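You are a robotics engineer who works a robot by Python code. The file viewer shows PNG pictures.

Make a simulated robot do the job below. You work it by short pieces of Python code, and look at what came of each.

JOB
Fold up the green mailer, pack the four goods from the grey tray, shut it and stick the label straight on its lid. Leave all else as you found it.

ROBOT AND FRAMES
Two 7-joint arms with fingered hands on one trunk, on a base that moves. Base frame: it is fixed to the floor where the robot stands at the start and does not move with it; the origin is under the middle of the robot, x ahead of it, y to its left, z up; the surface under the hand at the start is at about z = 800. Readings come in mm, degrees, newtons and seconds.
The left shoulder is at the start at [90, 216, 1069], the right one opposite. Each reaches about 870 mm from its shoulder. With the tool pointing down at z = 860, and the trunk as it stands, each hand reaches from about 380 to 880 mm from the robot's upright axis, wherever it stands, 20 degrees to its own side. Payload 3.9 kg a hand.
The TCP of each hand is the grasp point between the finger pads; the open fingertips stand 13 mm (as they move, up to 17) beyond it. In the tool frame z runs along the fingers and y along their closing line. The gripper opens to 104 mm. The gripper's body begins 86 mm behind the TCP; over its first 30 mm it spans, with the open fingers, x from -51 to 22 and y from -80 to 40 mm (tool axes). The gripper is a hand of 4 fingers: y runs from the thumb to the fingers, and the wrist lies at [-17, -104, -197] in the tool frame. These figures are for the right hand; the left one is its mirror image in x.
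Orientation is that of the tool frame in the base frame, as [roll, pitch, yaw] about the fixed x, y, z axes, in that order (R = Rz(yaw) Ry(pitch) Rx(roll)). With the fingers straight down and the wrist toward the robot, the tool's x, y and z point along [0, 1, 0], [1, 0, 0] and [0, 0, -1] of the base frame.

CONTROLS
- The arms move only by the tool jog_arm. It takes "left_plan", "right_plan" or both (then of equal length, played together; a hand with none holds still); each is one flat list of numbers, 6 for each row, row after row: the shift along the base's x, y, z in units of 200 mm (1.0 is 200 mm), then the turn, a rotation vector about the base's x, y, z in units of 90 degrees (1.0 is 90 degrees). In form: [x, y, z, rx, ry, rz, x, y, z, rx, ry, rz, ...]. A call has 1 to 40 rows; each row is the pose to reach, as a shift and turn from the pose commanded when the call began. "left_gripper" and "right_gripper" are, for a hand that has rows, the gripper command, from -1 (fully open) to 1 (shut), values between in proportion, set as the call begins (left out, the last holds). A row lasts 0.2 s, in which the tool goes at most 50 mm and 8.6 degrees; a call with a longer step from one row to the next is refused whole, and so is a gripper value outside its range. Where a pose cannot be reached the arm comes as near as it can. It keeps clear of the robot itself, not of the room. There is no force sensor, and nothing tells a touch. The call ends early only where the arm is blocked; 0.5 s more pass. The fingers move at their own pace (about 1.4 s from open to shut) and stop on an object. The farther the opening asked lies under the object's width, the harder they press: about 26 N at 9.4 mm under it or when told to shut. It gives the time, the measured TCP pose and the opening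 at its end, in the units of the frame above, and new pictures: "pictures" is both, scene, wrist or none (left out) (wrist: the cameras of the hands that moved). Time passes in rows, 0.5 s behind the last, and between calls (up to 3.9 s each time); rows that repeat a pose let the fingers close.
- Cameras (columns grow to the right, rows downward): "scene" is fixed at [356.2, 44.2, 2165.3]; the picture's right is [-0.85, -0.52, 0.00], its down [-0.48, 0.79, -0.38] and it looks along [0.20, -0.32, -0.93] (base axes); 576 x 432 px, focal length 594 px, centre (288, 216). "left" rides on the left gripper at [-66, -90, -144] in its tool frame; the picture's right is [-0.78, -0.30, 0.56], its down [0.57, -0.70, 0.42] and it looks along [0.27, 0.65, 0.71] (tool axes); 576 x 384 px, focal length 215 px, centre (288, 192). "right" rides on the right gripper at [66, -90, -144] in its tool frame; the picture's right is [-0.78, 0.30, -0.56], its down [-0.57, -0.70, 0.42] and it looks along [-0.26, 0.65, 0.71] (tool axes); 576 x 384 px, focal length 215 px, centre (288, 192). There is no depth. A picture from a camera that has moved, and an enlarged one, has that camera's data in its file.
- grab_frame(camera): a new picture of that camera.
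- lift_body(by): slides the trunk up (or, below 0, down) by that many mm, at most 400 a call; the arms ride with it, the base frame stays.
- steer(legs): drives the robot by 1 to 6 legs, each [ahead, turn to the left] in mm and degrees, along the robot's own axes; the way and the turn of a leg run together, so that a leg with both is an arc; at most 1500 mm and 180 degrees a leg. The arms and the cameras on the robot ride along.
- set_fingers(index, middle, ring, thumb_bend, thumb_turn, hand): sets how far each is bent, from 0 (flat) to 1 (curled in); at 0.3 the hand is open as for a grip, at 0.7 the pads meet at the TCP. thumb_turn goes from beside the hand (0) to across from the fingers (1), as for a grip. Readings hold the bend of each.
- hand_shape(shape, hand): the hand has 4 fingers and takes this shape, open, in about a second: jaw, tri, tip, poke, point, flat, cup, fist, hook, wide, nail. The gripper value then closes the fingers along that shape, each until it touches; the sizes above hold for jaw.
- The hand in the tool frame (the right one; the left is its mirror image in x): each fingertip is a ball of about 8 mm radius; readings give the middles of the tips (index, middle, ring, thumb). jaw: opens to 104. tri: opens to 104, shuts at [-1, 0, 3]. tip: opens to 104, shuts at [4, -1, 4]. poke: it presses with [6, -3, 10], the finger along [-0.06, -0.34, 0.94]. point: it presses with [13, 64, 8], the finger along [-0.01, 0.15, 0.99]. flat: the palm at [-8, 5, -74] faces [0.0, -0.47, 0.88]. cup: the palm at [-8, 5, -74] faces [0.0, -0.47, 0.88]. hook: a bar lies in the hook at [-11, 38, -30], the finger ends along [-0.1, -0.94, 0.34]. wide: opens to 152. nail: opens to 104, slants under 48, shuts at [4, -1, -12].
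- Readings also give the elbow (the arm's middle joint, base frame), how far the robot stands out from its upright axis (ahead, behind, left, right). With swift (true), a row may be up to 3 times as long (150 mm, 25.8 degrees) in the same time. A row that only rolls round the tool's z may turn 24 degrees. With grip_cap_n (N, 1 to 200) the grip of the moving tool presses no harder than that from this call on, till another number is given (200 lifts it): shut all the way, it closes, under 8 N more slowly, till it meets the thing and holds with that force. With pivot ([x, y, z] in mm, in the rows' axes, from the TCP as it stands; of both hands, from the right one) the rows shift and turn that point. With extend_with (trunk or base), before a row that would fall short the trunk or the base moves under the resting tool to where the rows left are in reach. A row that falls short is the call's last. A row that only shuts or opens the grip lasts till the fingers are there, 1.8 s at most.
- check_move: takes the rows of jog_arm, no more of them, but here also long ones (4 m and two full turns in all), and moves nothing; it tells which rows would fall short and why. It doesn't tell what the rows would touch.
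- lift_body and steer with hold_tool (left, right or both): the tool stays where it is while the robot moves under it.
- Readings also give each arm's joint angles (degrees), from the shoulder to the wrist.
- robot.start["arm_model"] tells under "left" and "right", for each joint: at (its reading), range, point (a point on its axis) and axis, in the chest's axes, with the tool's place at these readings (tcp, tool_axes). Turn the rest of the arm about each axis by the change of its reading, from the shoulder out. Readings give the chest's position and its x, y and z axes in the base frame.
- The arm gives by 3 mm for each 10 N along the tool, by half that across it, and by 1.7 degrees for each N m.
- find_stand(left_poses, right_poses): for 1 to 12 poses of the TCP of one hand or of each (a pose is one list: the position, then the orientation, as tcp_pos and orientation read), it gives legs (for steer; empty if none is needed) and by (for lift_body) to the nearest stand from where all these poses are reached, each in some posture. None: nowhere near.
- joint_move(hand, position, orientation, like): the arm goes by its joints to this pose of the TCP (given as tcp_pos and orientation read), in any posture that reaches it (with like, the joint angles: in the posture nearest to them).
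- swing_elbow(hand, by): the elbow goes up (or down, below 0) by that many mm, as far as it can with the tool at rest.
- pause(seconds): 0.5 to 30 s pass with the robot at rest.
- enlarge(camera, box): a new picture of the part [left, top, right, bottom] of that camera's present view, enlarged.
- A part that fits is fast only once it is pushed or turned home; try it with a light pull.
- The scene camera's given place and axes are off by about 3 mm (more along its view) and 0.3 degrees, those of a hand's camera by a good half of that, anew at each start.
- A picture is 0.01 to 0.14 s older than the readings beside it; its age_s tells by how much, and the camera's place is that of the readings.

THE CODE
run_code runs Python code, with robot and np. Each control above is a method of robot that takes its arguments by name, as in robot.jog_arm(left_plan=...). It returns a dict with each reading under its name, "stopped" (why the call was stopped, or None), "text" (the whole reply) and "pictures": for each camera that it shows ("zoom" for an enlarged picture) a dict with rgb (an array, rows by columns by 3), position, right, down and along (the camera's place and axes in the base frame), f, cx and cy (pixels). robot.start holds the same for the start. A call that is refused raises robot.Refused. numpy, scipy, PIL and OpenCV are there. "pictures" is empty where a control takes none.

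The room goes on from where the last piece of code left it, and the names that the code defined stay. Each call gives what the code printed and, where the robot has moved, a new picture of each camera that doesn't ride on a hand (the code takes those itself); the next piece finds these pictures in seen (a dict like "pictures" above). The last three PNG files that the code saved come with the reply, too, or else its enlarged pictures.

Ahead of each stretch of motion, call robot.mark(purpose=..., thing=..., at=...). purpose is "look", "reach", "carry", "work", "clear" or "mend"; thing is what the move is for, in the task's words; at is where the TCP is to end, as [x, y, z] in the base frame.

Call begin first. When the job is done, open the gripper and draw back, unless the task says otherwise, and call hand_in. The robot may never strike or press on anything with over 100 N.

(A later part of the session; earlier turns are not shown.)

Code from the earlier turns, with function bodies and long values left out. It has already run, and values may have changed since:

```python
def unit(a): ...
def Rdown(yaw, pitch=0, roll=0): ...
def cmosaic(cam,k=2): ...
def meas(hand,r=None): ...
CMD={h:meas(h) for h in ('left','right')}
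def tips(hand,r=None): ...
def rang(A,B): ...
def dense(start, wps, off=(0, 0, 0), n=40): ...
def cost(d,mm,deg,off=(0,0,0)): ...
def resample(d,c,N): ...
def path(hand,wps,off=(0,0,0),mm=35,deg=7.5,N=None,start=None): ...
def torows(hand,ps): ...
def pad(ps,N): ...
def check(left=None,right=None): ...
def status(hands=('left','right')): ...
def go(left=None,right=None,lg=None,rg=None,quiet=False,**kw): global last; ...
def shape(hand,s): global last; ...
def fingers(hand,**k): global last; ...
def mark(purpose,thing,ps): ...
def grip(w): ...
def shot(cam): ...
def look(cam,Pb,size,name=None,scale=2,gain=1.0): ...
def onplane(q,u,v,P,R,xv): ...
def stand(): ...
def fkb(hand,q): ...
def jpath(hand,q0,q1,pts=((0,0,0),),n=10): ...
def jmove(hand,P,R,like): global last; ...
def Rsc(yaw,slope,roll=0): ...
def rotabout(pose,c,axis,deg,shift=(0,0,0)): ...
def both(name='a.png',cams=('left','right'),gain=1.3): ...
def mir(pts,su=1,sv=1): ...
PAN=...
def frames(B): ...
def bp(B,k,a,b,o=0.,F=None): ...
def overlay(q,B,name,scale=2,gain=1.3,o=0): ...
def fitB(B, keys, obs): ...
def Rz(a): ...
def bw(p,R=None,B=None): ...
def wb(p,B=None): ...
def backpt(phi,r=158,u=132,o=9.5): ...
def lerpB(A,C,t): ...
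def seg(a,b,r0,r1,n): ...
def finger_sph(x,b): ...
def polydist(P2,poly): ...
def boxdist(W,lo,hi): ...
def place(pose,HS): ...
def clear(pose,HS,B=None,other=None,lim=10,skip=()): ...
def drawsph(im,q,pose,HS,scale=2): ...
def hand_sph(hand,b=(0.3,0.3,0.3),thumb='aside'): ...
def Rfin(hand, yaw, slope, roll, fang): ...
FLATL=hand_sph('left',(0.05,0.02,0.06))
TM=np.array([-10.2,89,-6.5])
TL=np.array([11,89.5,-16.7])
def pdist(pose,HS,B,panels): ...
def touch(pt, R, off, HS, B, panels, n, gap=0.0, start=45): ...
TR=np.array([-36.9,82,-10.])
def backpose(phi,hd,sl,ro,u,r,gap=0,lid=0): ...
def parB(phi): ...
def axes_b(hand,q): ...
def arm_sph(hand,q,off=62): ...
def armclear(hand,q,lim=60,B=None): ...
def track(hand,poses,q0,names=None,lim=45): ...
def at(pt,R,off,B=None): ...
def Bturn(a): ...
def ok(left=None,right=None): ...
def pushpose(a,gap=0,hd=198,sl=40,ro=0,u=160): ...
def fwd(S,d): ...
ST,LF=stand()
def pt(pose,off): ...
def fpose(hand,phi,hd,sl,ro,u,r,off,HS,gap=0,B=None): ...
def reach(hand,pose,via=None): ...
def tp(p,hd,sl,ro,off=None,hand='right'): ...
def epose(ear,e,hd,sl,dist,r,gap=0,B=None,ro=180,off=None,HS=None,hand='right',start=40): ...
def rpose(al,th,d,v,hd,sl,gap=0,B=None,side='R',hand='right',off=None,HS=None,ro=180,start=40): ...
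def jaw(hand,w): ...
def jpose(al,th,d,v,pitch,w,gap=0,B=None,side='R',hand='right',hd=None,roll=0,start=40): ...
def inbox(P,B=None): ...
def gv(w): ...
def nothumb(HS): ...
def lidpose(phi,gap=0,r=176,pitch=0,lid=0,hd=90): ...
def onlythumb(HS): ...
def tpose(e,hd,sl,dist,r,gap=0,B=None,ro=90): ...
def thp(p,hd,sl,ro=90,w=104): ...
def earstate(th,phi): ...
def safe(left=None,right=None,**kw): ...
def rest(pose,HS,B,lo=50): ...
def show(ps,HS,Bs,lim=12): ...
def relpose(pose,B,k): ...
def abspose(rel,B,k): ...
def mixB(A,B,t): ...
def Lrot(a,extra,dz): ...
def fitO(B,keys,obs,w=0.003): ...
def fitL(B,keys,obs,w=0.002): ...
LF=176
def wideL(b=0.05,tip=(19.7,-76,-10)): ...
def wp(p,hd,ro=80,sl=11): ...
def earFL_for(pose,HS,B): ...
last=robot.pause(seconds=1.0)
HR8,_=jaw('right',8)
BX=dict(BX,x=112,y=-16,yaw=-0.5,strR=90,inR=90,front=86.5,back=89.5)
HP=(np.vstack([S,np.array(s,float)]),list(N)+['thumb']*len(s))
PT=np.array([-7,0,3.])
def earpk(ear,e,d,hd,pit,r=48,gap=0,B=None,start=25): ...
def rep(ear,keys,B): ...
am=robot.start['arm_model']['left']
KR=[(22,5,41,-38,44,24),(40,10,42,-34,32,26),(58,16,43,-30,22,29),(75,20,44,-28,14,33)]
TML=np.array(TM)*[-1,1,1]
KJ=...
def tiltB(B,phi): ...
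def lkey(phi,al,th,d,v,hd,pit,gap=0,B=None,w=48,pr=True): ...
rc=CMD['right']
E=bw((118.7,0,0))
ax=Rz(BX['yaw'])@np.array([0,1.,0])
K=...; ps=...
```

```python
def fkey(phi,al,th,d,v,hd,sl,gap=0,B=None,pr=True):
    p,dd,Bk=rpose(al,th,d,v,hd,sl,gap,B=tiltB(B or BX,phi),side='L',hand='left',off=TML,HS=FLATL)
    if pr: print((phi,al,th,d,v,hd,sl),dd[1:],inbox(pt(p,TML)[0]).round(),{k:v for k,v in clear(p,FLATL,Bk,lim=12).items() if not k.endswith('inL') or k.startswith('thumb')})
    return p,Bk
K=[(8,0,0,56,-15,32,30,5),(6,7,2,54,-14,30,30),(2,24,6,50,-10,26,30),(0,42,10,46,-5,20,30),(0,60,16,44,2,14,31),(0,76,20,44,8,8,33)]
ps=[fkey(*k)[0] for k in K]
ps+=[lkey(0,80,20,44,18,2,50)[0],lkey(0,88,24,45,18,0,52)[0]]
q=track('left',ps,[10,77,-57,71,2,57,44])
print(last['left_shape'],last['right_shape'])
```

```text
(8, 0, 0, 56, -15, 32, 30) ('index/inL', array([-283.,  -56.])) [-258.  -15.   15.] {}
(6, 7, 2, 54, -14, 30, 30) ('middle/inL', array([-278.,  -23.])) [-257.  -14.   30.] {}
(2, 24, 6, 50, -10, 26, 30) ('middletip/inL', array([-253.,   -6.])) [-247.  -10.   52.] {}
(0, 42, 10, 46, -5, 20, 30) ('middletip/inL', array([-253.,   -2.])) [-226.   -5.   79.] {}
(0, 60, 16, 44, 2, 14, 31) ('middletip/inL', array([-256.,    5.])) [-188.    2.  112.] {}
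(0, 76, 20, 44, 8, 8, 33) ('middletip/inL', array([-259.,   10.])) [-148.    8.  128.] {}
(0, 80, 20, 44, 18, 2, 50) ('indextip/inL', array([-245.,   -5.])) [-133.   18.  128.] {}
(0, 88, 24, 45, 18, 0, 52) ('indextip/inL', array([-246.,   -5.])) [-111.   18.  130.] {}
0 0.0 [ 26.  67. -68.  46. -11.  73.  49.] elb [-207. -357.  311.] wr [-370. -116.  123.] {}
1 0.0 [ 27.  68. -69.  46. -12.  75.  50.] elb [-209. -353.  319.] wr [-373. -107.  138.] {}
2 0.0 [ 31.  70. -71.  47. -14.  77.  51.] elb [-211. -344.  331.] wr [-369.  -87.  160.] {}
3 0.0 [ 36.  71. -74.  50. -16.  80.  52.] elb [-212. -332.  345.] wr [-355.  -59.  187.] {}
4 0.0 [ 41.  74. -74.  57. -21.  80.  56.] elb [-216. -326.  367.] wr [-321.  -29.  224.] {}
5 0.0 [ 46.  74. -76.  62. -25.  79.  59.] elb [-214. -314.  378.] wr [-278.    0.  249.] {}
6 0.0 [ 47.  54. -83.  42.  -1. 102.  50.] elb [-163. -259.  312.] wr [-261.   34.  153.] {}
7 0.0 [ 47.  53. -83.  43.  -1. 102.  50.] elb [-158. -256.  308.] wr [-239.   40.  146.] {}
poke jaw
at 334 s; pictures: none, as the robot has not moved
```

```python
c=CMD['left']; Q=Rz(BX['yaw'])
Sb=at((-302,-42,70),Rfin('left',32,30,180,39),TML)
c4=(c[0]+[0.5,4,0],c[1])
w=[(bw((-84,48,66)),Q@Rdown(82,30)),(bw((-98,36,84)),Q@Rdown(78,27)),(bw((-120,24,102)),Q@Rdown(72,25))]
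L1=[c4]+path('left',w,PT,mm=24,start=c4)
L1+=path('left',[(bw((-170,0,106)),Q@Rdown(62,24)),pt(Sb,PT)],PT,mm=42,start=L1[-1])
for p in L1: print(inbox(pt(p,PT)[0]).round(),clear(p,HP,BX,lim=12))
print(clear(Sb,FLATL,BX,lim=30)); q=track('left',L1[::2]+[Sb],last['left_joint angles'])
print(ok(L1,None))
```

```text
[-73.  67.  57.] {'index/back': 3, 'indextip/back': 2, 'middle/back': 9, 'index/lid': 1, 'indextip/lid': 4, 'middle/lid': 6, 'ring/lid': 11, 'ring/earBL': -2, 'middle/dustL': 12, 'ring/dustL': 9}
[-82.  51.  64.] {'middle/earBL': 11}
[-93.  40.  77.] {}
[-106.   32.   90.] {}
[-120.   24.  102.] {}
[-156.    7.  105.] {}
[-191.  -11.   98.] {}
[-225.  -28.   84.] {}
[-259.  -46.   70.] {}
[-293.  -64.   57.] {}
[-327.  -81.   43.] {}
[-360.  -99.   29.] {}
{}
0 0.0 [  2.  50. -41. 108. -35. -28.  82.] elb [-159. -428.  224.] wr [   1. -127.  170.] {'fore/table2': 30}
1 0.0 [  2.  65. -41. 114. -23. -19.  80.] elb [-203. -434.  286.] wr [ -49. -136.  204.] {}
2 0.0 [  5.  79. -42. 115. -19.  -7.  85.] elb [-228. -432.  353.] wr [ -96. -133.  239.] {}
3 0.0 [  1.  88. -39. 106.  -2.  19.  65.] elb [-235. -444.  394.] wr [-201. -135.  238.] {}
4 0.0 [ 10.  89. -52.  89.  -1.  42.  59.] elb [-236. -429.  399.] wr [-291. -139.  214.] {}
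5 0.0 [ 18.  81. -60.  64.  -9.  66.  55.] elb [-231. -401.  366.] wr [-376. -140.  190.] {}
6 0.0 [ 26.  76. -69.  48.  -8.  79.  50.] elb [-223. -373.  347.] wr [-416. -139.  178.] {}
every row is in reach
at 334 s; pictures: scene
```

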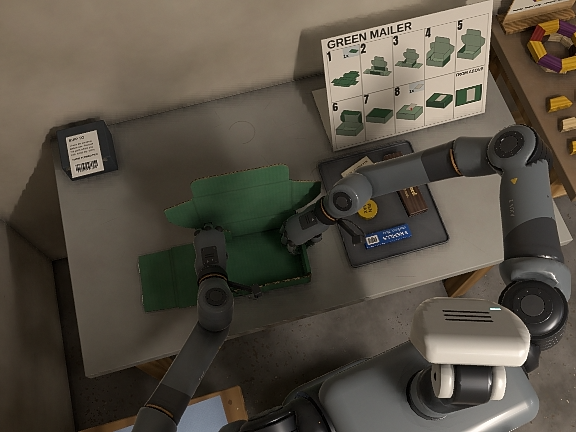

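```python
mark('work','back-left ear of the green mailer',[c4])
mark('reach','left side flap of the green mailer',L1)
safe(left=L1)
fingers('left',index=.05,middle=.12,ring=.14,thumb_bend=0.1,thumb_turn=0.0); status()
z=look('scene',(30,-16,30),170); overlay(z,BX,'s.png')
q=shot('left'); overlay(q,BX,'l.png')
qr=shot('right'); overlay(qr,BX,'r.png');
```

```text
["left joints allow a turn about the tool's z of: [250.0, -250.0]"]
left tcp [-260.3  -78.2   32.5] err [-0.5 -2.6  0.5] rot 0.2 w 0.0 q [ 16.  67. -38.  42. -33.  84.  58.] elb [-207. -385.  306.]
   tips [[-256.6, -83.5, 29.7], [-283.6, -78.2, 74.0], [-296.9, -63.8, 80.3], [-272.4, -92.9, 68.7]] tool [[-6.4, -0.3, 2.9], [11.1, -4.4, -46.1], [30.1, -6.9, -53.7], [-7.2, -3.5, -40.1]] bend [0.71, 0.93, 0.95, 1.0, 1.0]
left tcp [-259.1  -76.9   31.3] err [ 0.7 -1.3 -0.7] rot 0.3 w 104.5 q [ 16.  67. -38.  42. -33.  84.  57.] elb [-209. -384.  306.]
   tips [[-228.5, -71.0, 33.8], [-236.1, -53.3, 52.6], [-257.2, -39.9, 54.1], [-282.9, -178.7, 38.7]] tool [[-9.2, 28.7, 8.3], [10.1, 36.9, -8.6], [31.9, 25.9, -14.3], [-78.6, -61.5, -32.0]] bend [0.49, 0.52, 0.63, 0.08, 0.41]
right tcp [226.5 -10.   28.1] err [-0.4 -0.2  3. ] rot 0.3 w 8.6 q [  79.   50. -111.   94.  -49.   19.  121.] elb [598. -83. 420.]
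   tips [[213.5, -18.0, 25.7], [214.3, 1.5, 25.5], [215.2, 20.5, 30.8], [235.0, -10.8, 25.8]] tool [[8.0, 12.9, 2.4], [-11.5, 12.2, 2.5], [-30.5, 11.4, -2.8], [0.7, -8.5, 2.3]] bend [0.68, 0.68, 0.69, 0.69, 1.0]
at 339 s; pictures: scene, s.png, l.png, r.png
```

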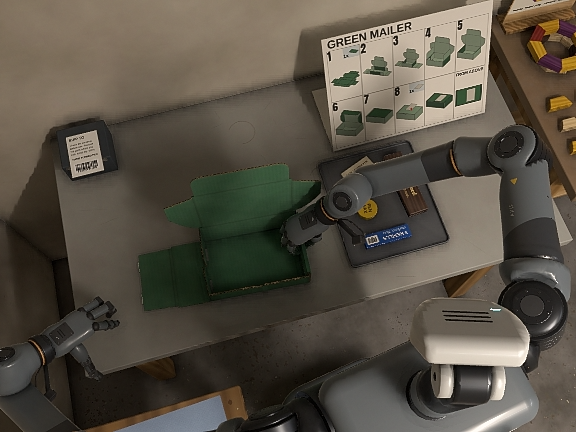

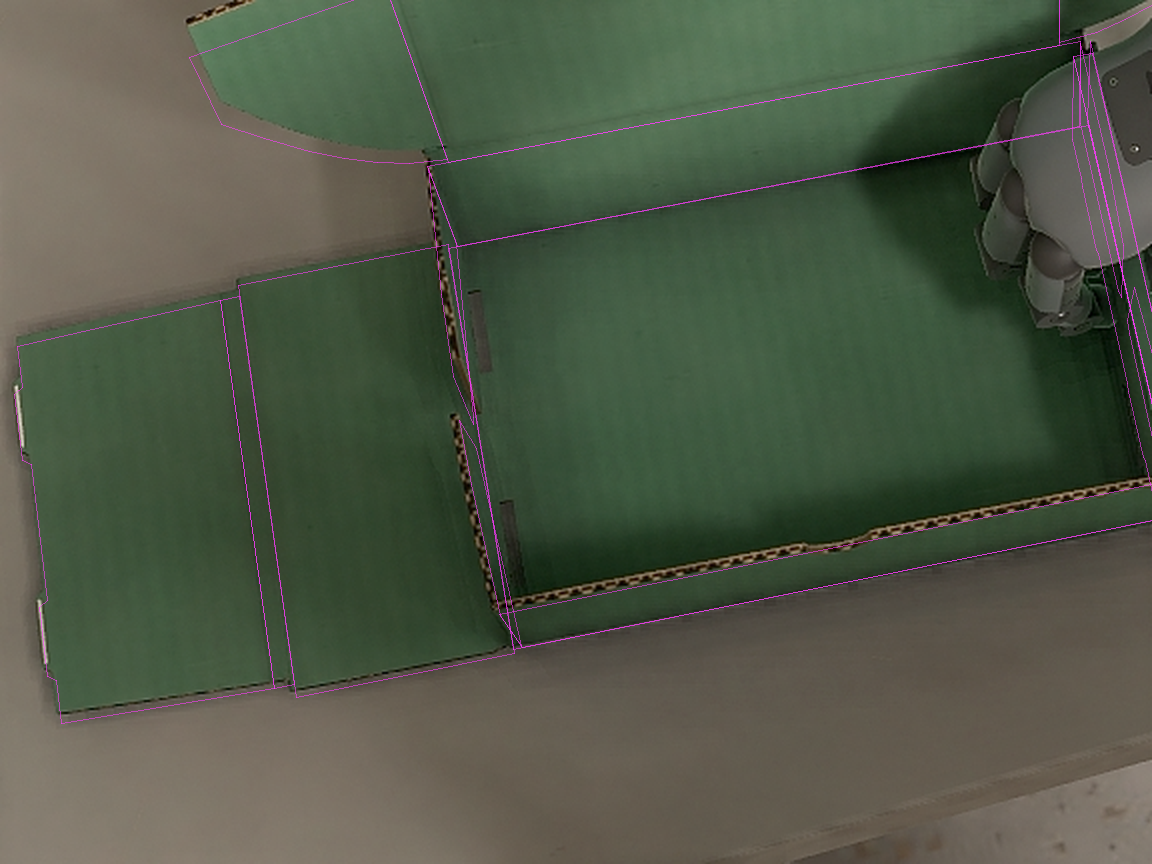

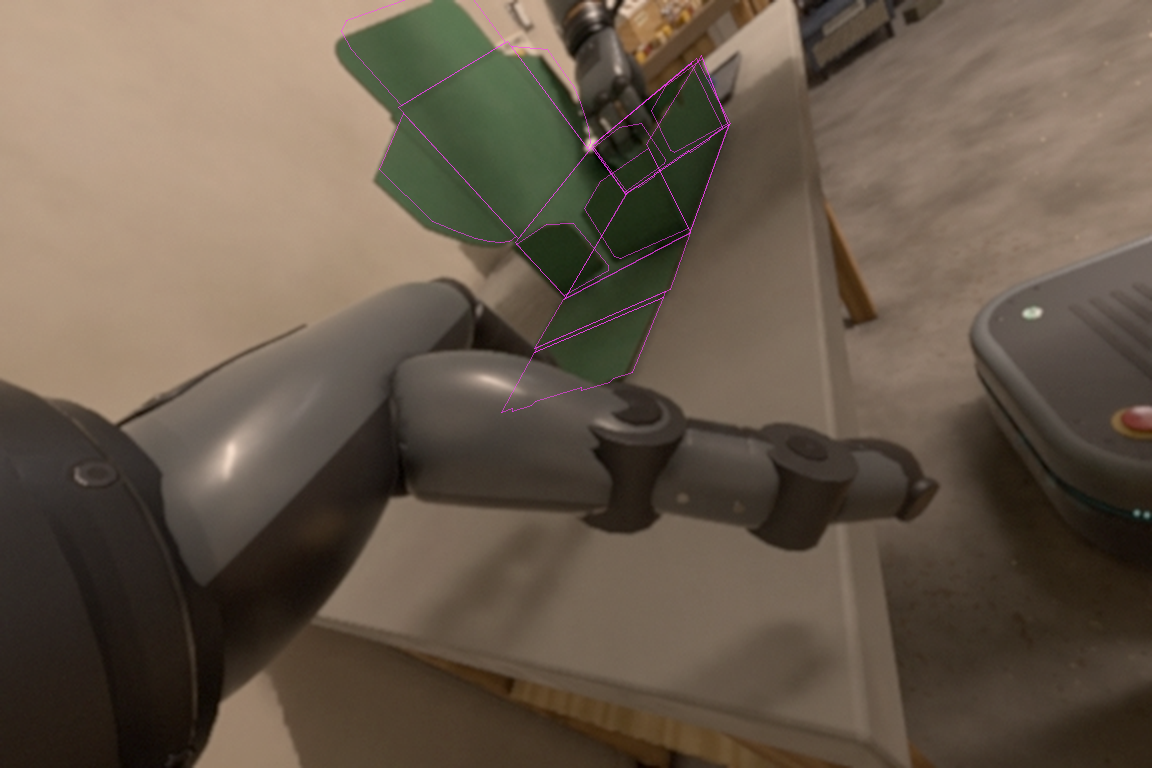

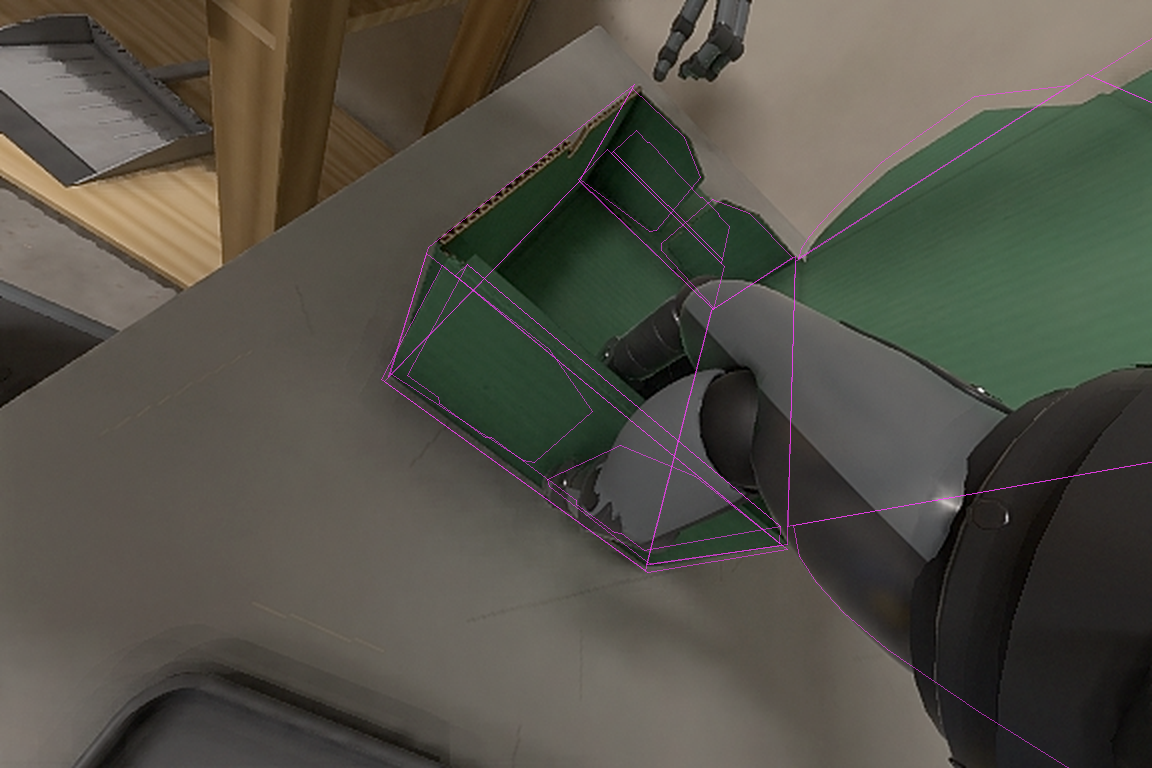

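```python
BX.update(y=-7.5,yaw=-4.4,back=85,front=85,earFL=86,earBL=88)
RH0=CMD['right']; PC=np.array([225.,-10,26])+ (RH0[0]-meas('right')[0])*[0,0,1]; ax=Rz(BX['yaw'])@np.array([0,1.,0])
def rtilt(a): return rotabout(RH0,PC,ax,a,shift=(max(0,a-14)*0.45,0,2.0*min(1,a/8)))
Rp=[rtilt(a) for a in (4,9,14,18,21.5,24,24)]
S2=at((-300,-38,24),Rfin('left',32,30,180,39),TML)
Lp=path('left',[pt(S2,TML)],TML,N=6)
mark('work','green mailer (tip it to get under the left flap)',Rp)
safe(left=Lp,right=Rp)
Bt=tiltB(BX,9)
z=look('scene',(0,-16,30),190); overlay(z,Bt,'s.png')
q=shot('left'); overlay(q,Bt,'l.png')
qr=shot('right'); overlay(qr,Bt,'r.png');
```

```text
["left joints allow a turn about the tool's z of: [0.0, -100.0]", "right joints allow a turn about the tool's z of: [180.0, -270.0]"]
left tcp [-257.   -69.3  -10.5] err [ 0.9 -0.5  3.5] rot 1.0 w 149.2 q [ 24.  57. -44.  24. -34.  89.  50.] elb [-183. -340.  277.]
   tips [[-206.2, -56.6, 6.0], [-201.2, -27.1, 19.5], [-223.9, -12.7, 18.8], [-271.5, -199.3, 53.0]] tool [[-12.1, 53.4, 3.7], [11.8, 75.1, -1.9], [35.1, 62.3, -6.2], [-108.2, -43.7, -86.8]] bend [0.33, 0.21, 0.3, 0.08, 0.0]
right tcp [233.  -11.4  26.8] err [ 0.9 -1.5  0.6] rot 1.1 w 8.8 q [ 40.  56. -77.  94. -36.  24.  80.] elb [ 672. -166.  299.]
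   tips [[219.3, -18.7, 29.7], [219.9, -0.7, 28.3], [222.1, 19.1, 33.9], [237.6, -12.3, 23.4]] tool [[7.3, 13.8, 2.4], [-10.6, 12.6, 4.1], [-30.6, 12.6, -1.3], [1.0, -5.6, 1.3]] bend [0.66, 0.66, 0.67, 0.68, 1.0]
at 341 s; pictures: scene, s.png, l.png, r.png
```

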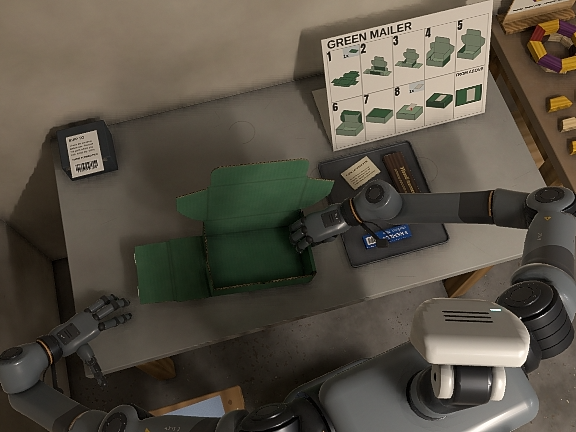

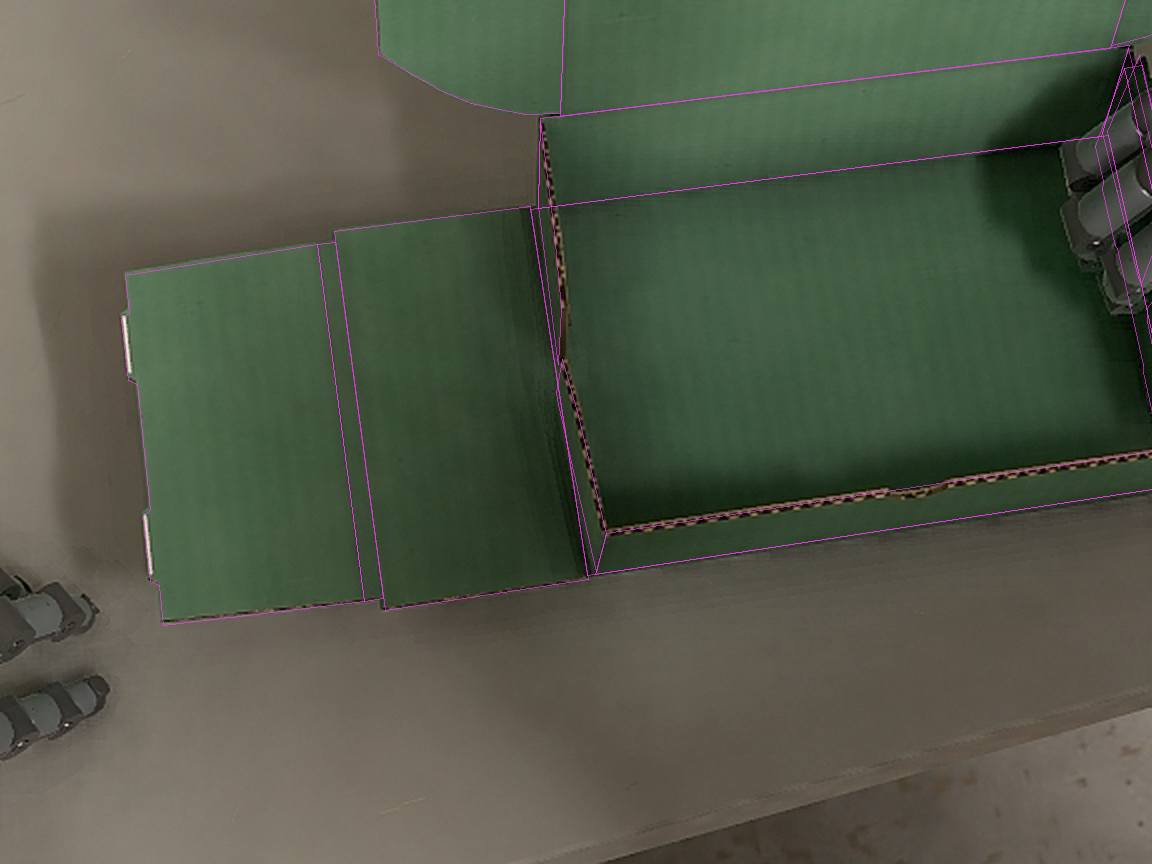

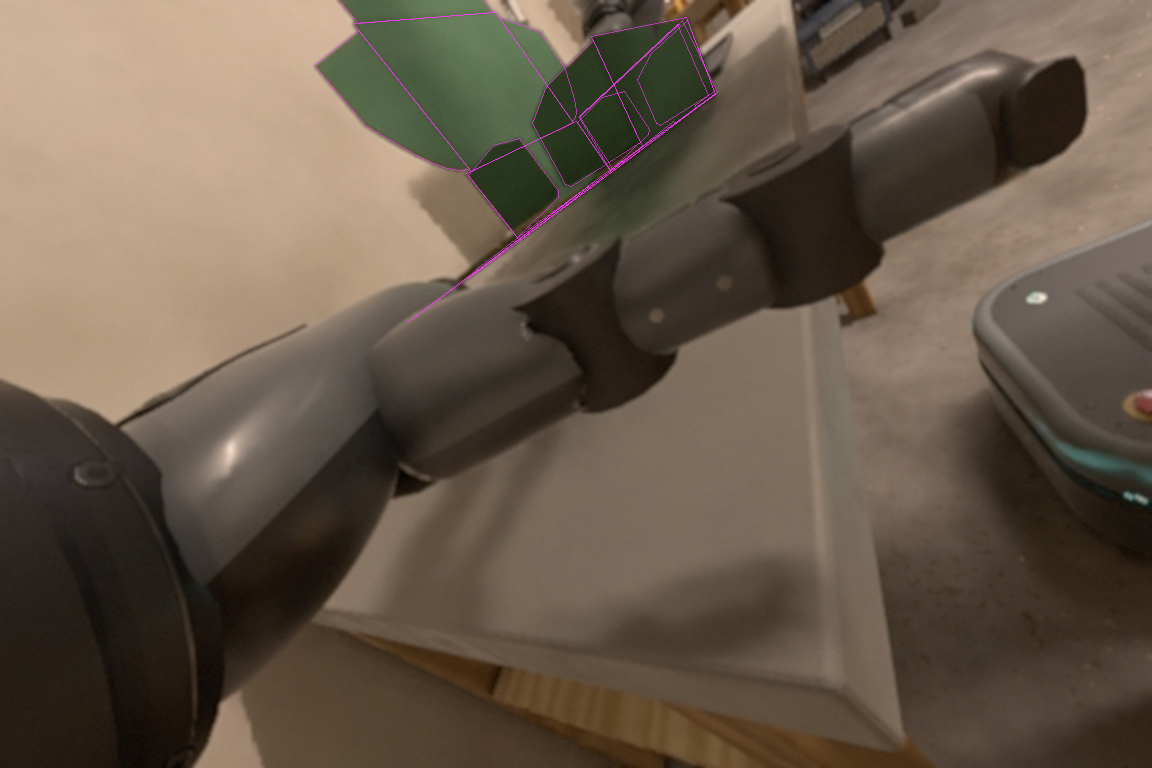

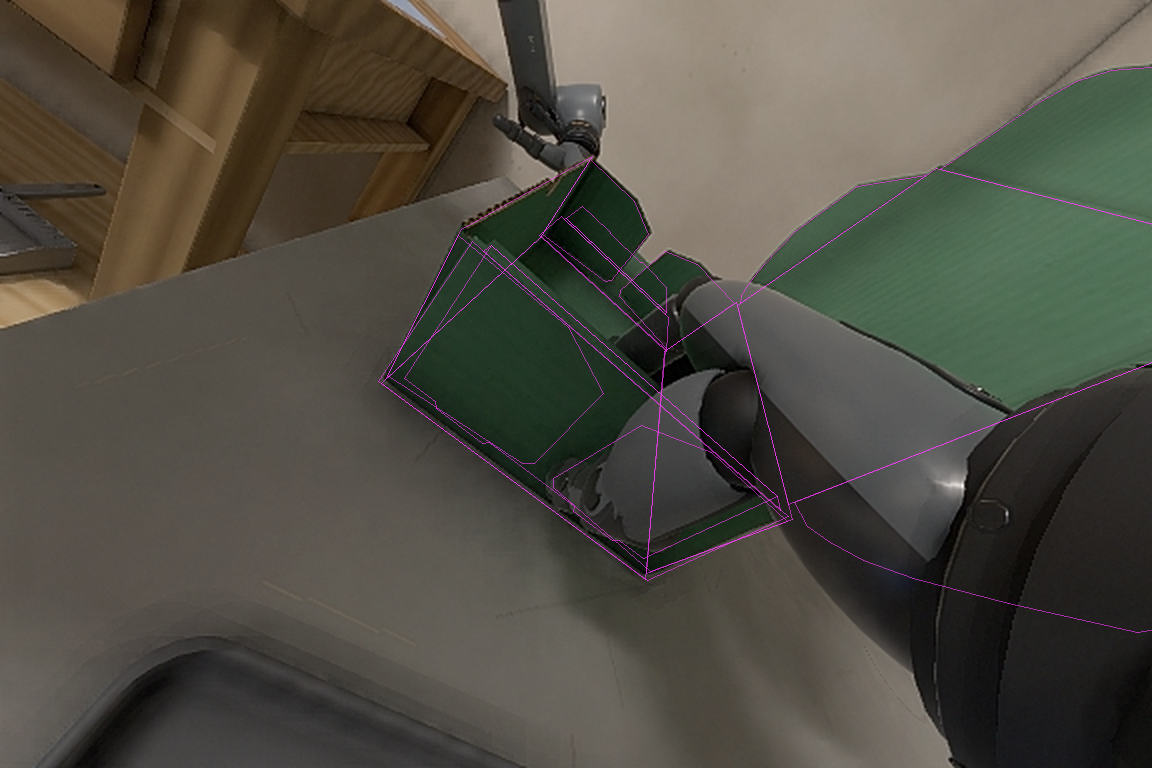

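```python
e1,_=fkey(9,0,0,54,-12,32,30,3)
c=CMD['left']
Lp=[(c[0]+[0,0,9],c[1]),(c[0]+[2,2,10],c[1])]
Lp+=path('left',[pt(e1,TML)],TML,mm=12,start=Lp[-1])
for p in Lp: print(inbox(pt(p,TML)[0]).round(),clear(p,FLATL,Bt,lim=10))
mark('reach','left side flap of the green mailer',Lp)
safe(left=Lp)
z=look('scene',(-30,-16,30),190); overlay(z,Bt,'s.png')
q=shot('left'); overlay(q,Bt,'l.png');
```

```text
(9, 0, 0, 54, -12, 32, 30) ('index/inL', array([-282.,  -53.])) [-256.  -12.   23.] {}
[-300.  -38.   33.] {}
[-298.  -36.   34.] {}
[-290.  -31.   32.] {}
[-281.  -26.   30.] {'middle/inL': 10}
[-273.  -22.   27.] {'index/inL': 8, 'middle/inL': 7}
[-264.  -17.   25.] {'index/inL': 6, 'middle/inL': 5}
[-256.  -12.   23.] {'index/inL': 3, 'middle/inL': 4}
["left joints allow a turn about the tool's z of: [30.0, -270.0]"]
left tcp [-211.5  -46.1  -15.3] err [ 0.1  0.3 -0.4] rot 0.3 w 156.8 q [ 19.  60. -41.  40. -35.  78.  57.] elb [-188. -364.  281.]
   tips [[-143.9, -26.9, 17.4], [-144.3, 0.5, 22.6], [-164.7, 20.1, 23.0], [-225.3, -175.4, 49.7]] tool [[-14.0, 76.0, -5.9], [10.5, 89.2, -6.3], [37.3, 80.9, -9.8], [-108.2, -43.7, -86.8]] bend [0.16, 0.12, 0.14, 0.08, 0.0]
at 342 s; pictures: scene, s.png, l.png
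```

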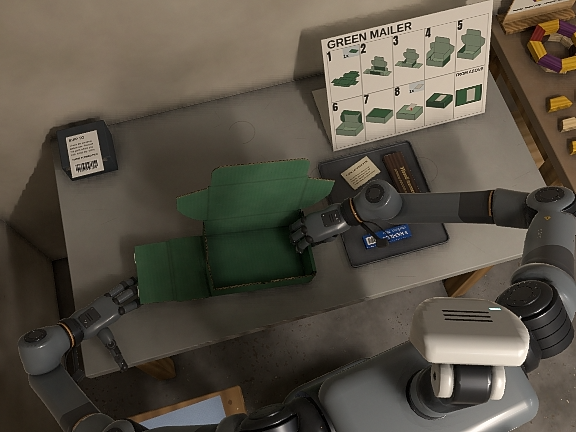

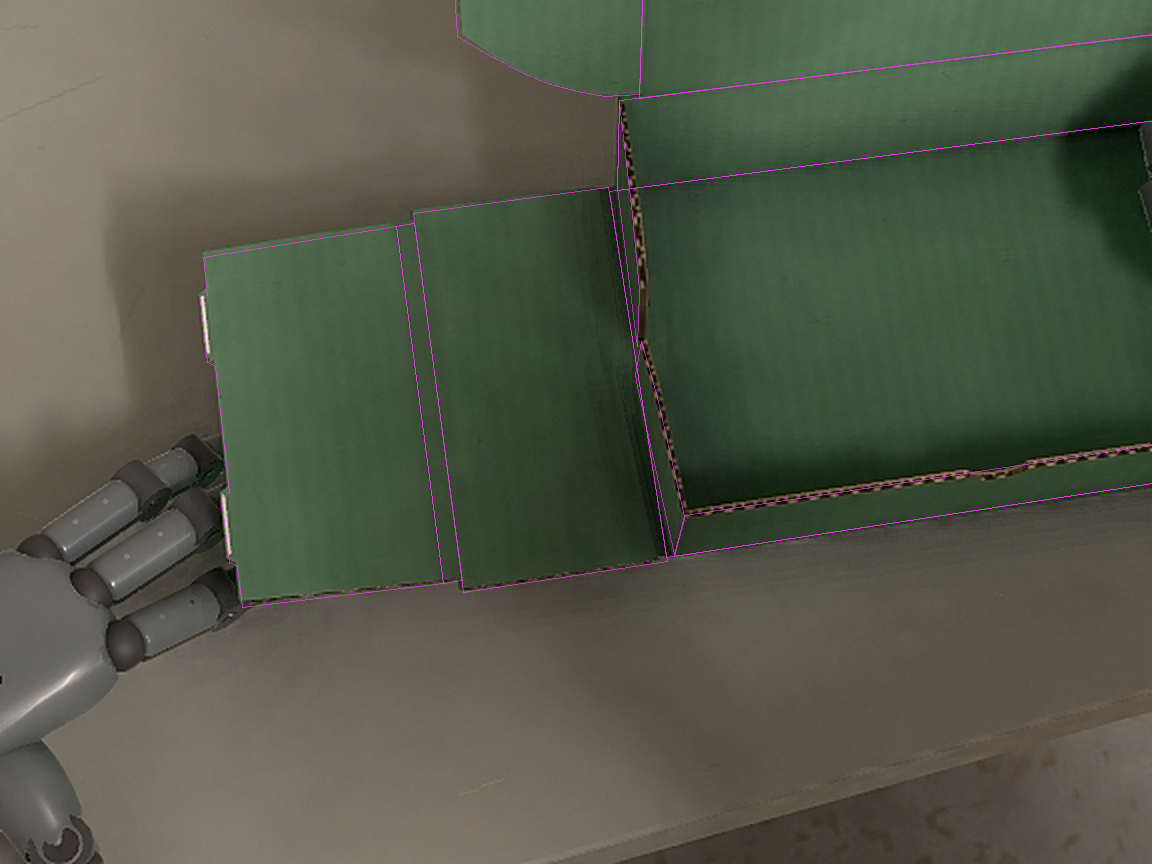

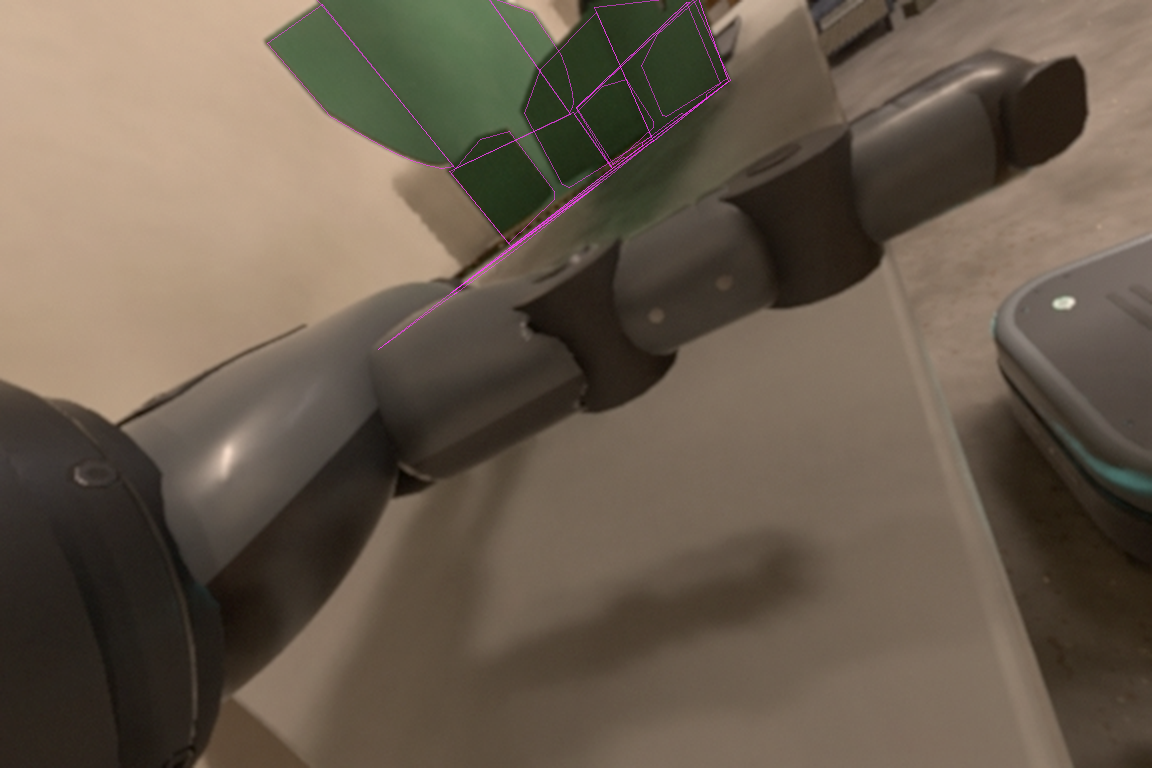

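```python
K=[(6,9,3,53,-11,30,30),(2,26,6,50,-8,26,30),(0,43,10,46,-2,20,30),(0,60,16,44,6,14,31),(0,73,20,44,12,9,33)]
ps=[fkey(*k)[0] for k in K]
Lp=path('left',[pt(p,TML) for p in ps],TML,mm=17)
Rp=[rtilt(a) for a in (21,18,14.5,10,5,0)]
print(len(Lp))
mark('work','left side flap of the green mailer',Lp)
safe(left=Lp,right=Rp)
B3=dict(BX); B3.update(outL=73,strL=10,inL=10)
z=look('scene',(20,-16,50),170); overlay(z,B3,'s.png')
q=shot('left'); overlay(q,B3,'l.png')
qr=shot('right'); overlay(qr,B3,'r.png');
```

```text
(6, 9, 3, 53, -11, 30, 30) ('middle/inL', array([-278.,  -20.])) [-255.  -11.   37.] {}
(2, 26, 6, 50, -8, 26, 30) ('middletip/inL', array([-253.,   -4.])) [-246.   -8.   57.] {}
(0, 43, 10, 46, -2, 20, 30) ('middletip/inL', array([-254.,    1.])) [-224.   -2.   81.] {}
(0, 60, 16, 44, 6, 14, 31) ('middletip/inL', array([-256.,    9.])) [-188.    6.  112.] {}
(0, 73, 20, 44, 12, 9, 33) ('middletip/inL', array([-258.,   14.])) [-155.   12.  126.] {}
10
["left joints allow a turn about the tool's z of: [250.0, -80.0]", "right joints allow a turn about the tool's z of: [30.0, -360.0]"]
left tcp [-124.6   -2.    91.2] err [-0.4 -1.6 -1.1] rot 0.3 w 161.6 q [ 34.  64. -47.  55. -45.  87.  66.] elb [-199. -317.  326.]
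   tips [[-41.5, -11.6, 138.0], [-42.7, 14.8, 124.7], [-53.8, 40.8, 125.6], [-184.0, -115.6, 159.8]] tool [[-15.9, 92.5, -19.4], [10.5, 89.2, -6.3], [37.3, 80.9, -9.8], [-108.2, -43.7, -86.8]] bend [0.02, 0.12, 0.14, 0.07, 0.0]
right tcp [225.2  -9.6  26.9] err [-1.7  0.3  1.8] rot 0.5 w 9.5 q [  79.   50. -112.   94.  -49.   18.  120.] elb [594. -84. 419.]
   tips [[215.2, -17.8, 25.3], [215.0, 1.7, 27.0], [216.0, 20.0, 28.2], [235.8, -8.9, 24.3]] tool [[8.3, 10.0, 1.5], [-11.2, 10.2, -0.1], [-29.5, 9.3, -1.3], [-0.7, -10.6, 2.7]] bend [0.71, 0.7, 0.7, 0.69, 1.0]
at 345 s; pictures: scene, s.png, l.png, r.png
```

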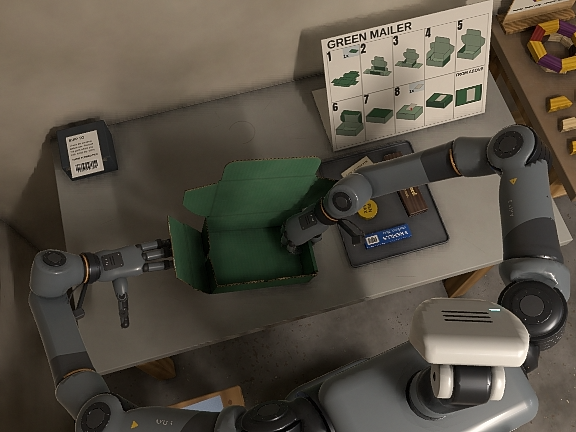

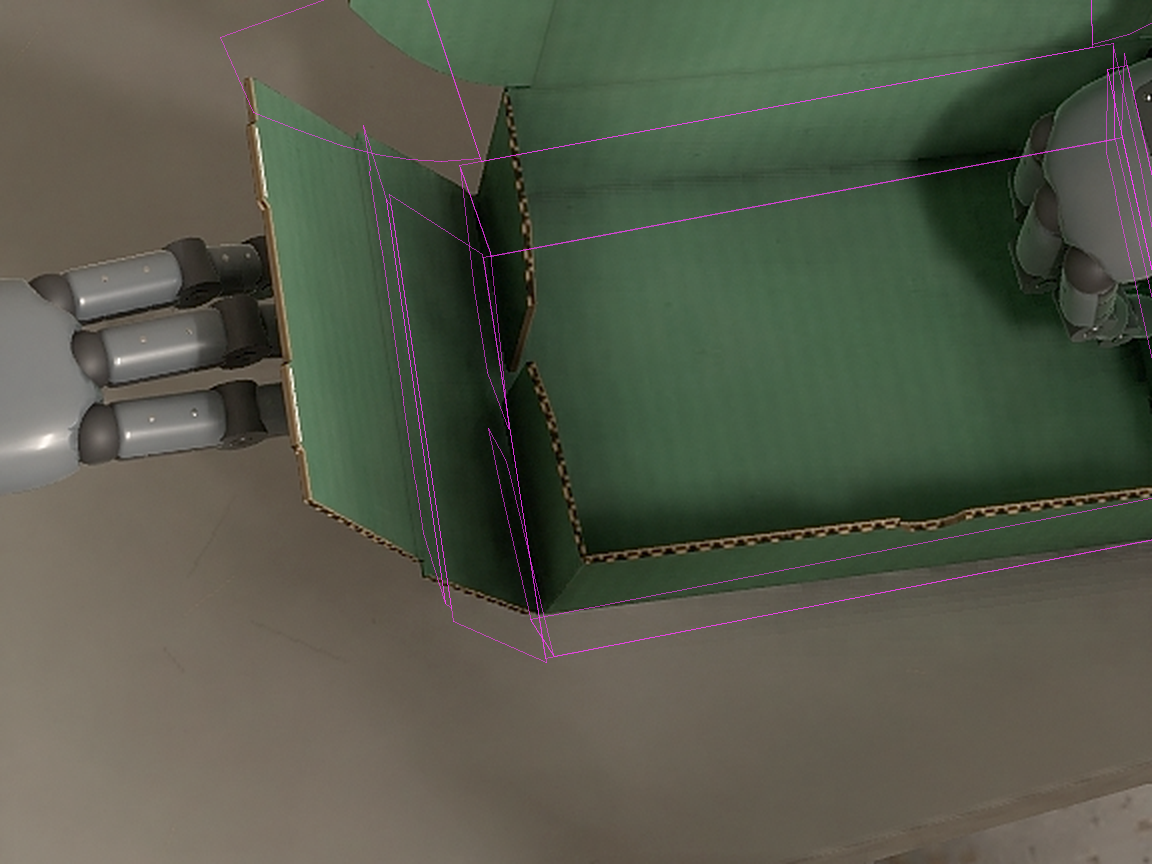

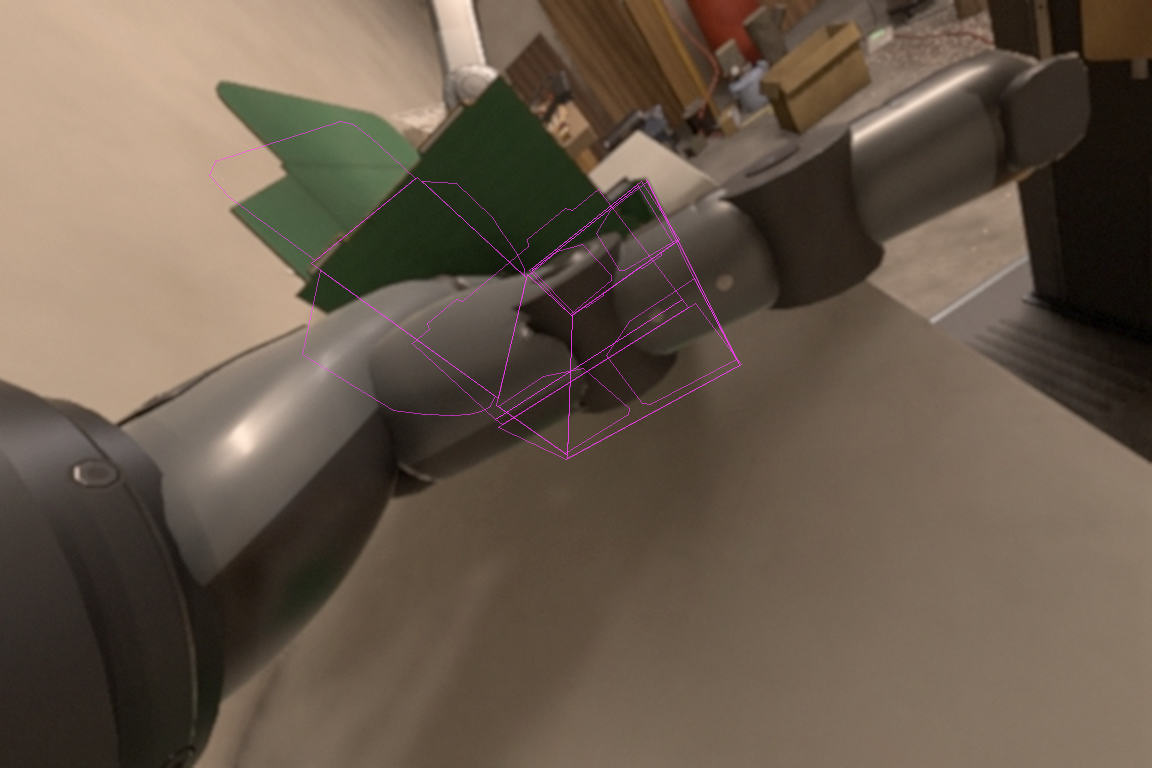

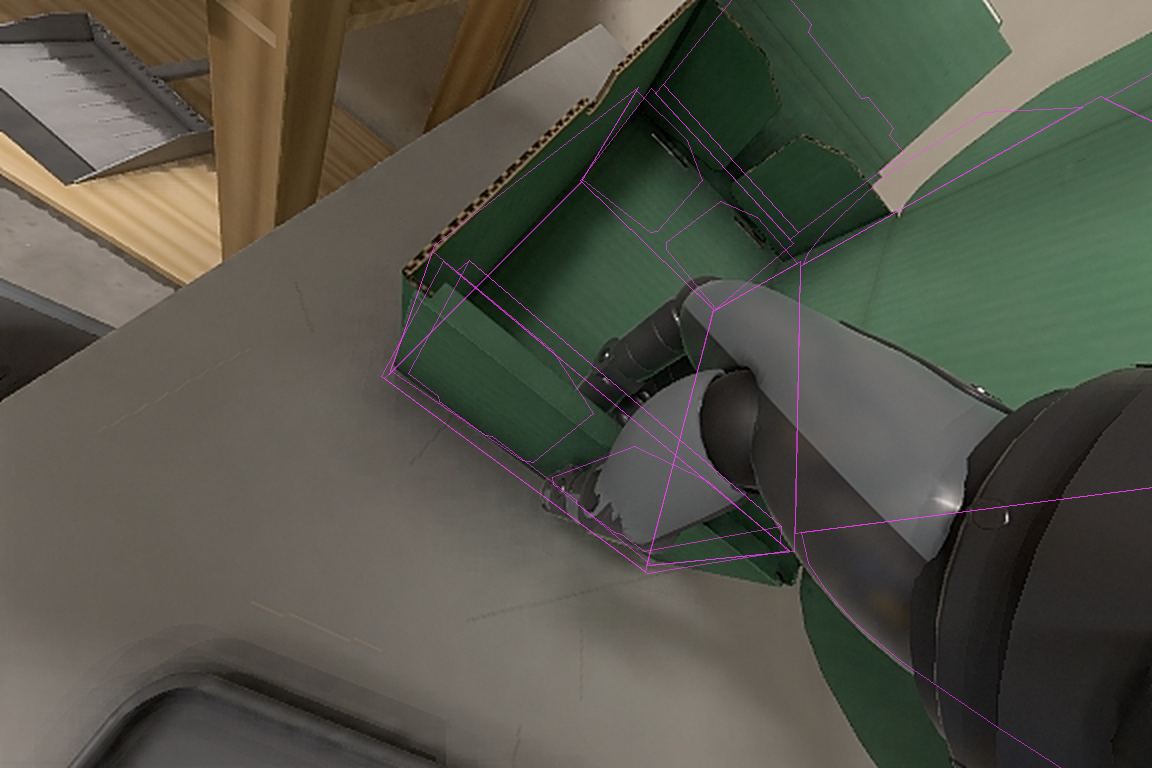

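```python
print(PAN['inL'][3],PAN['strL'][3])
obs=[(z,'inL',-273.5,-72.5,306,499),(z,'inL',-273.5,72.5,249,78),(z,'outL',-193.5,-76.5,424,575),(z,'outL',-193.5,76.5,359,134),(z,'front',-114.5,-150.5,586,559),(z,'back',-114.5,150,507,89),(z,'base',-117.5,-75,540,613),(z,'front',0,-146,932,527),
(qr,'inL',-273.5,72.5,1011,50),(qr,'back',-114.5,150,897,213),(qr,'front',114.5,-150.5,404,272),(q,'inL',-273.5,-72.5,501,78),(q,'inL',-273.5,72.5,297,295)]
B3=tiltB(BX,12); B3.update(outL=48,strL=5,inL=5)
B3=fitB(B3,['x','y','z','yaw','roll','pitch','outL','inL','front','back'],obs)
overlay(z,B3,'s.png'); overlay(qr,B3,'r.png');
```

```text
[(-200.5, -72), (-273.5, -69.5), (-273.5, -54), (-276.5, -52), (-276.5, -27), (-273.5, -25), (-273.5, 25), (-276.5, 27), (-276.5, 52), (-273.5, 54), (-273.5, 69.5), (-200.5, 72)] [(-193.5, -72), (-200.5, -72), (-200.5, 72), (-193.5, 72)]
{'x': 112.2, 'y': -7.2, 'z': 35.4, 'yaw': -4.1, 'roll': 14.9, 'pitch': 0.6, 'outL': 53.4, 'inL': -1.0, 'front': 84.7, 'back': 85.4} res mm [4.5 3.5 0.3 1.2 0.6 0.1 1.4 2.3 6.1 0.3 1.7 8.2 1.5]
at 345 s; pictures: s.png, r.png
```

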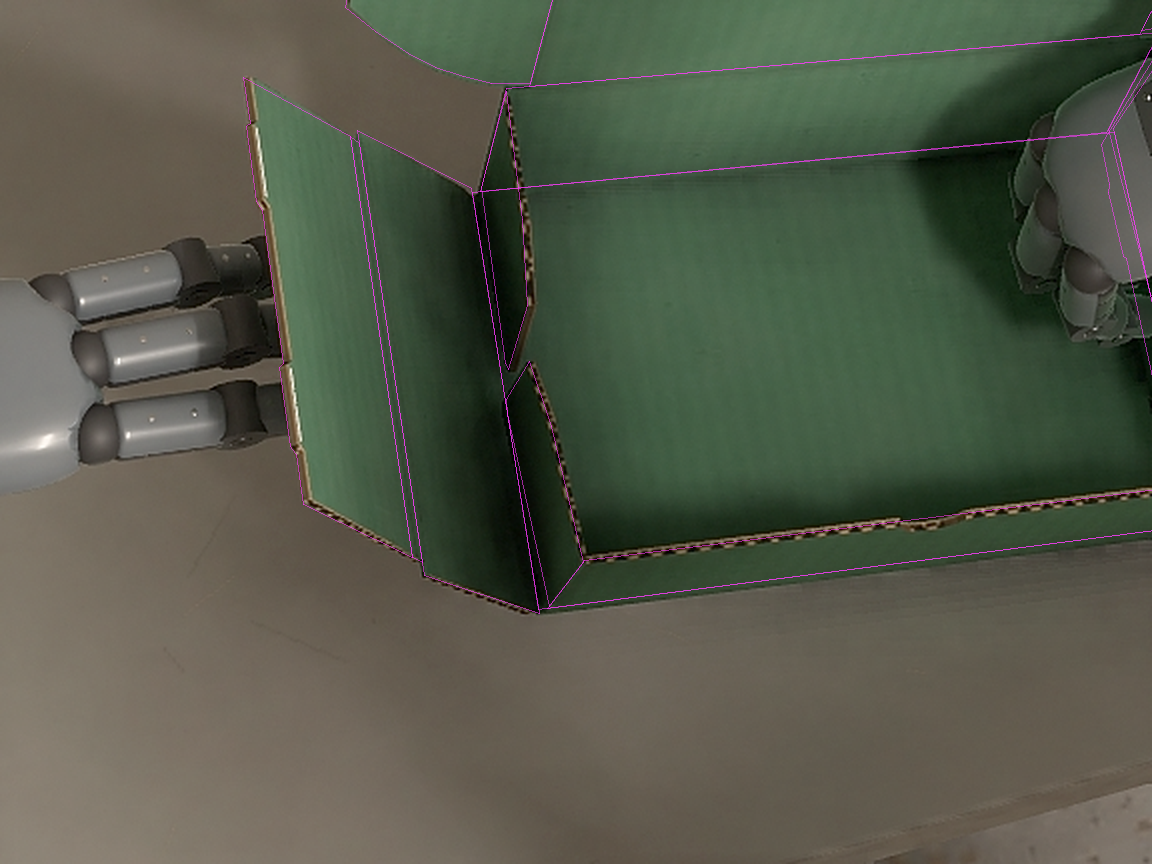

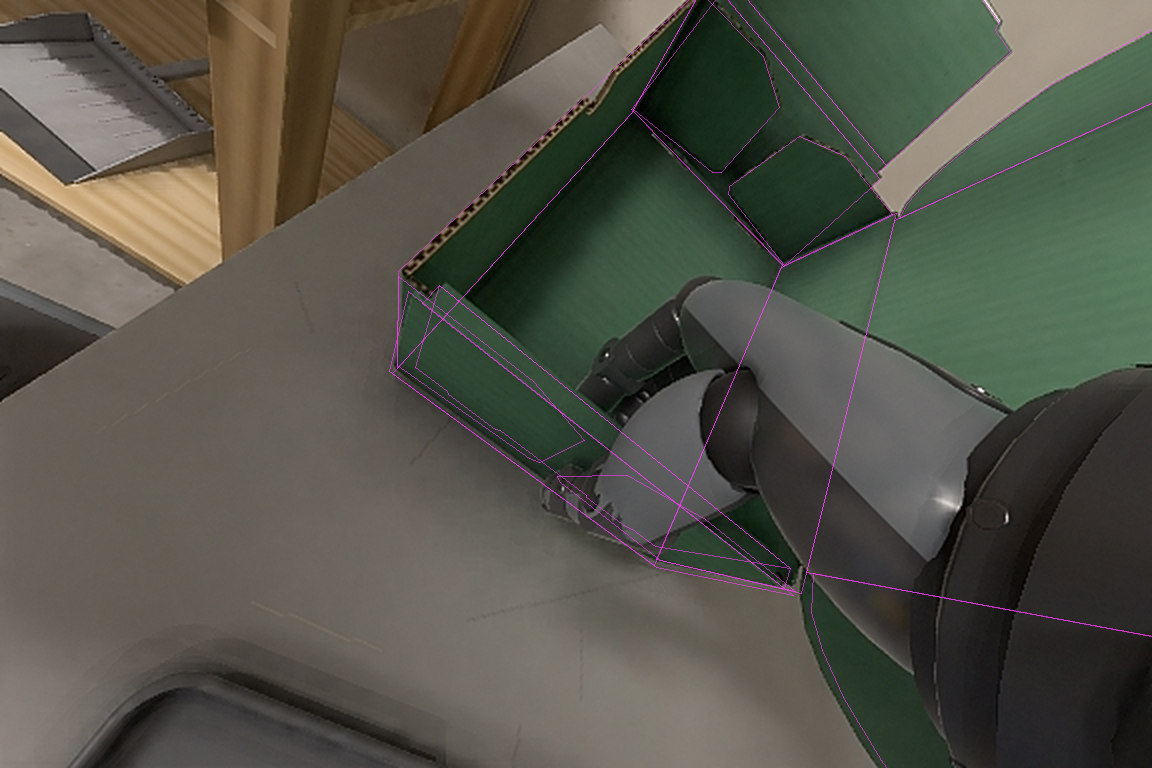

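```python
Rp=[rotabout(RH0,PC,ax,a) for a in (-4,-9,-14,-18,-21)]
for p in Rp[-1:]: print(clear((p[0]+[0,0,3],p[1]),HR8,BX,lim=6))
q=track('right',Rp,last['right_joint angles'])
mark('work','green mailer (hold it down flat)',Rp)
safe(right=Rp)
B3=dict(BX); B3.update(outL=78,strL=4,inL=4)
z=look('scene',(20,-16,50),170); overlay(z,B3,'s.png')
qr=shot('right'); overlay(qr,B3,'r.png');
```

```text
{'index/earFR': 4, 'indextip/earFR': -1, 'indextip/earBR': 5, 'middletip/earBR': 0, 'ringtip/earBR': 3, 'thumb/earBR': 3, 'thumbtip/earBR': 2, 'indextip/outR': 2, 'middletip/outR': 3, 'thumb/outR': 0, 'thumbtip/outR': -1, 'thumb/strR': 1, 'index/inR': 0, 'indextip/inR': -5, 'middle/inR': 4, 'middletip/inR': -4, 'ring/inR': 6, 'ringtip/inR': -1}
0 0.0 [ 72.  49. -99.  91. -71.  29. 138.] elb [603. -87. 393.] wr [317.   7. 228.] {}
1 0.0 [ 58.  46. -77.  89. -92.  48. 147.] elb [ 607. -105.  334.] wr [299.   9. 236.] {}
2 0.0 [  52.   41.  -67.   88. -102.   59.  149.] elb [ 594. -113.  303.] wr [280.  10. 241.] {}
3 0.0 [  56.   39.  -70.   86. -103.   62.  152.] elb [ 581. -103.  313.] wr [265.  11. 244.] {}
4 0.0 [  59.   38.  -73.   84. -102.   63.  154.] elb [570. -95. 322.] wr [253.  12. 246.] {}
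["right joints allow a turn about the tool's z of: [20.0, -100.0]"]
right tcp [222.1  -9.9  26.9] err [-3.9 -0.1  1.3] rot 1.2 w 10.0 q [  97.   33. -125.   86.  -51.   29.  142.] elb [497. -62. 478.]
   tips [[211.5, -17.6, 22.1], [211.7, 0.6, 19.3], [212.6, 20.5, 24.0], [232.2, -9.0, 27.7]] tool [[7.6, 11.6, 1.1], [-10.6, 12.3, 3.4], [-30.4, 9.8, -1.3], [-0.9, -9.8, 2.6]] bend [0.7, 0.68, 0.7, 0.69, 1.0]
at 346 s; pictures: scene, s.png, r.png
```

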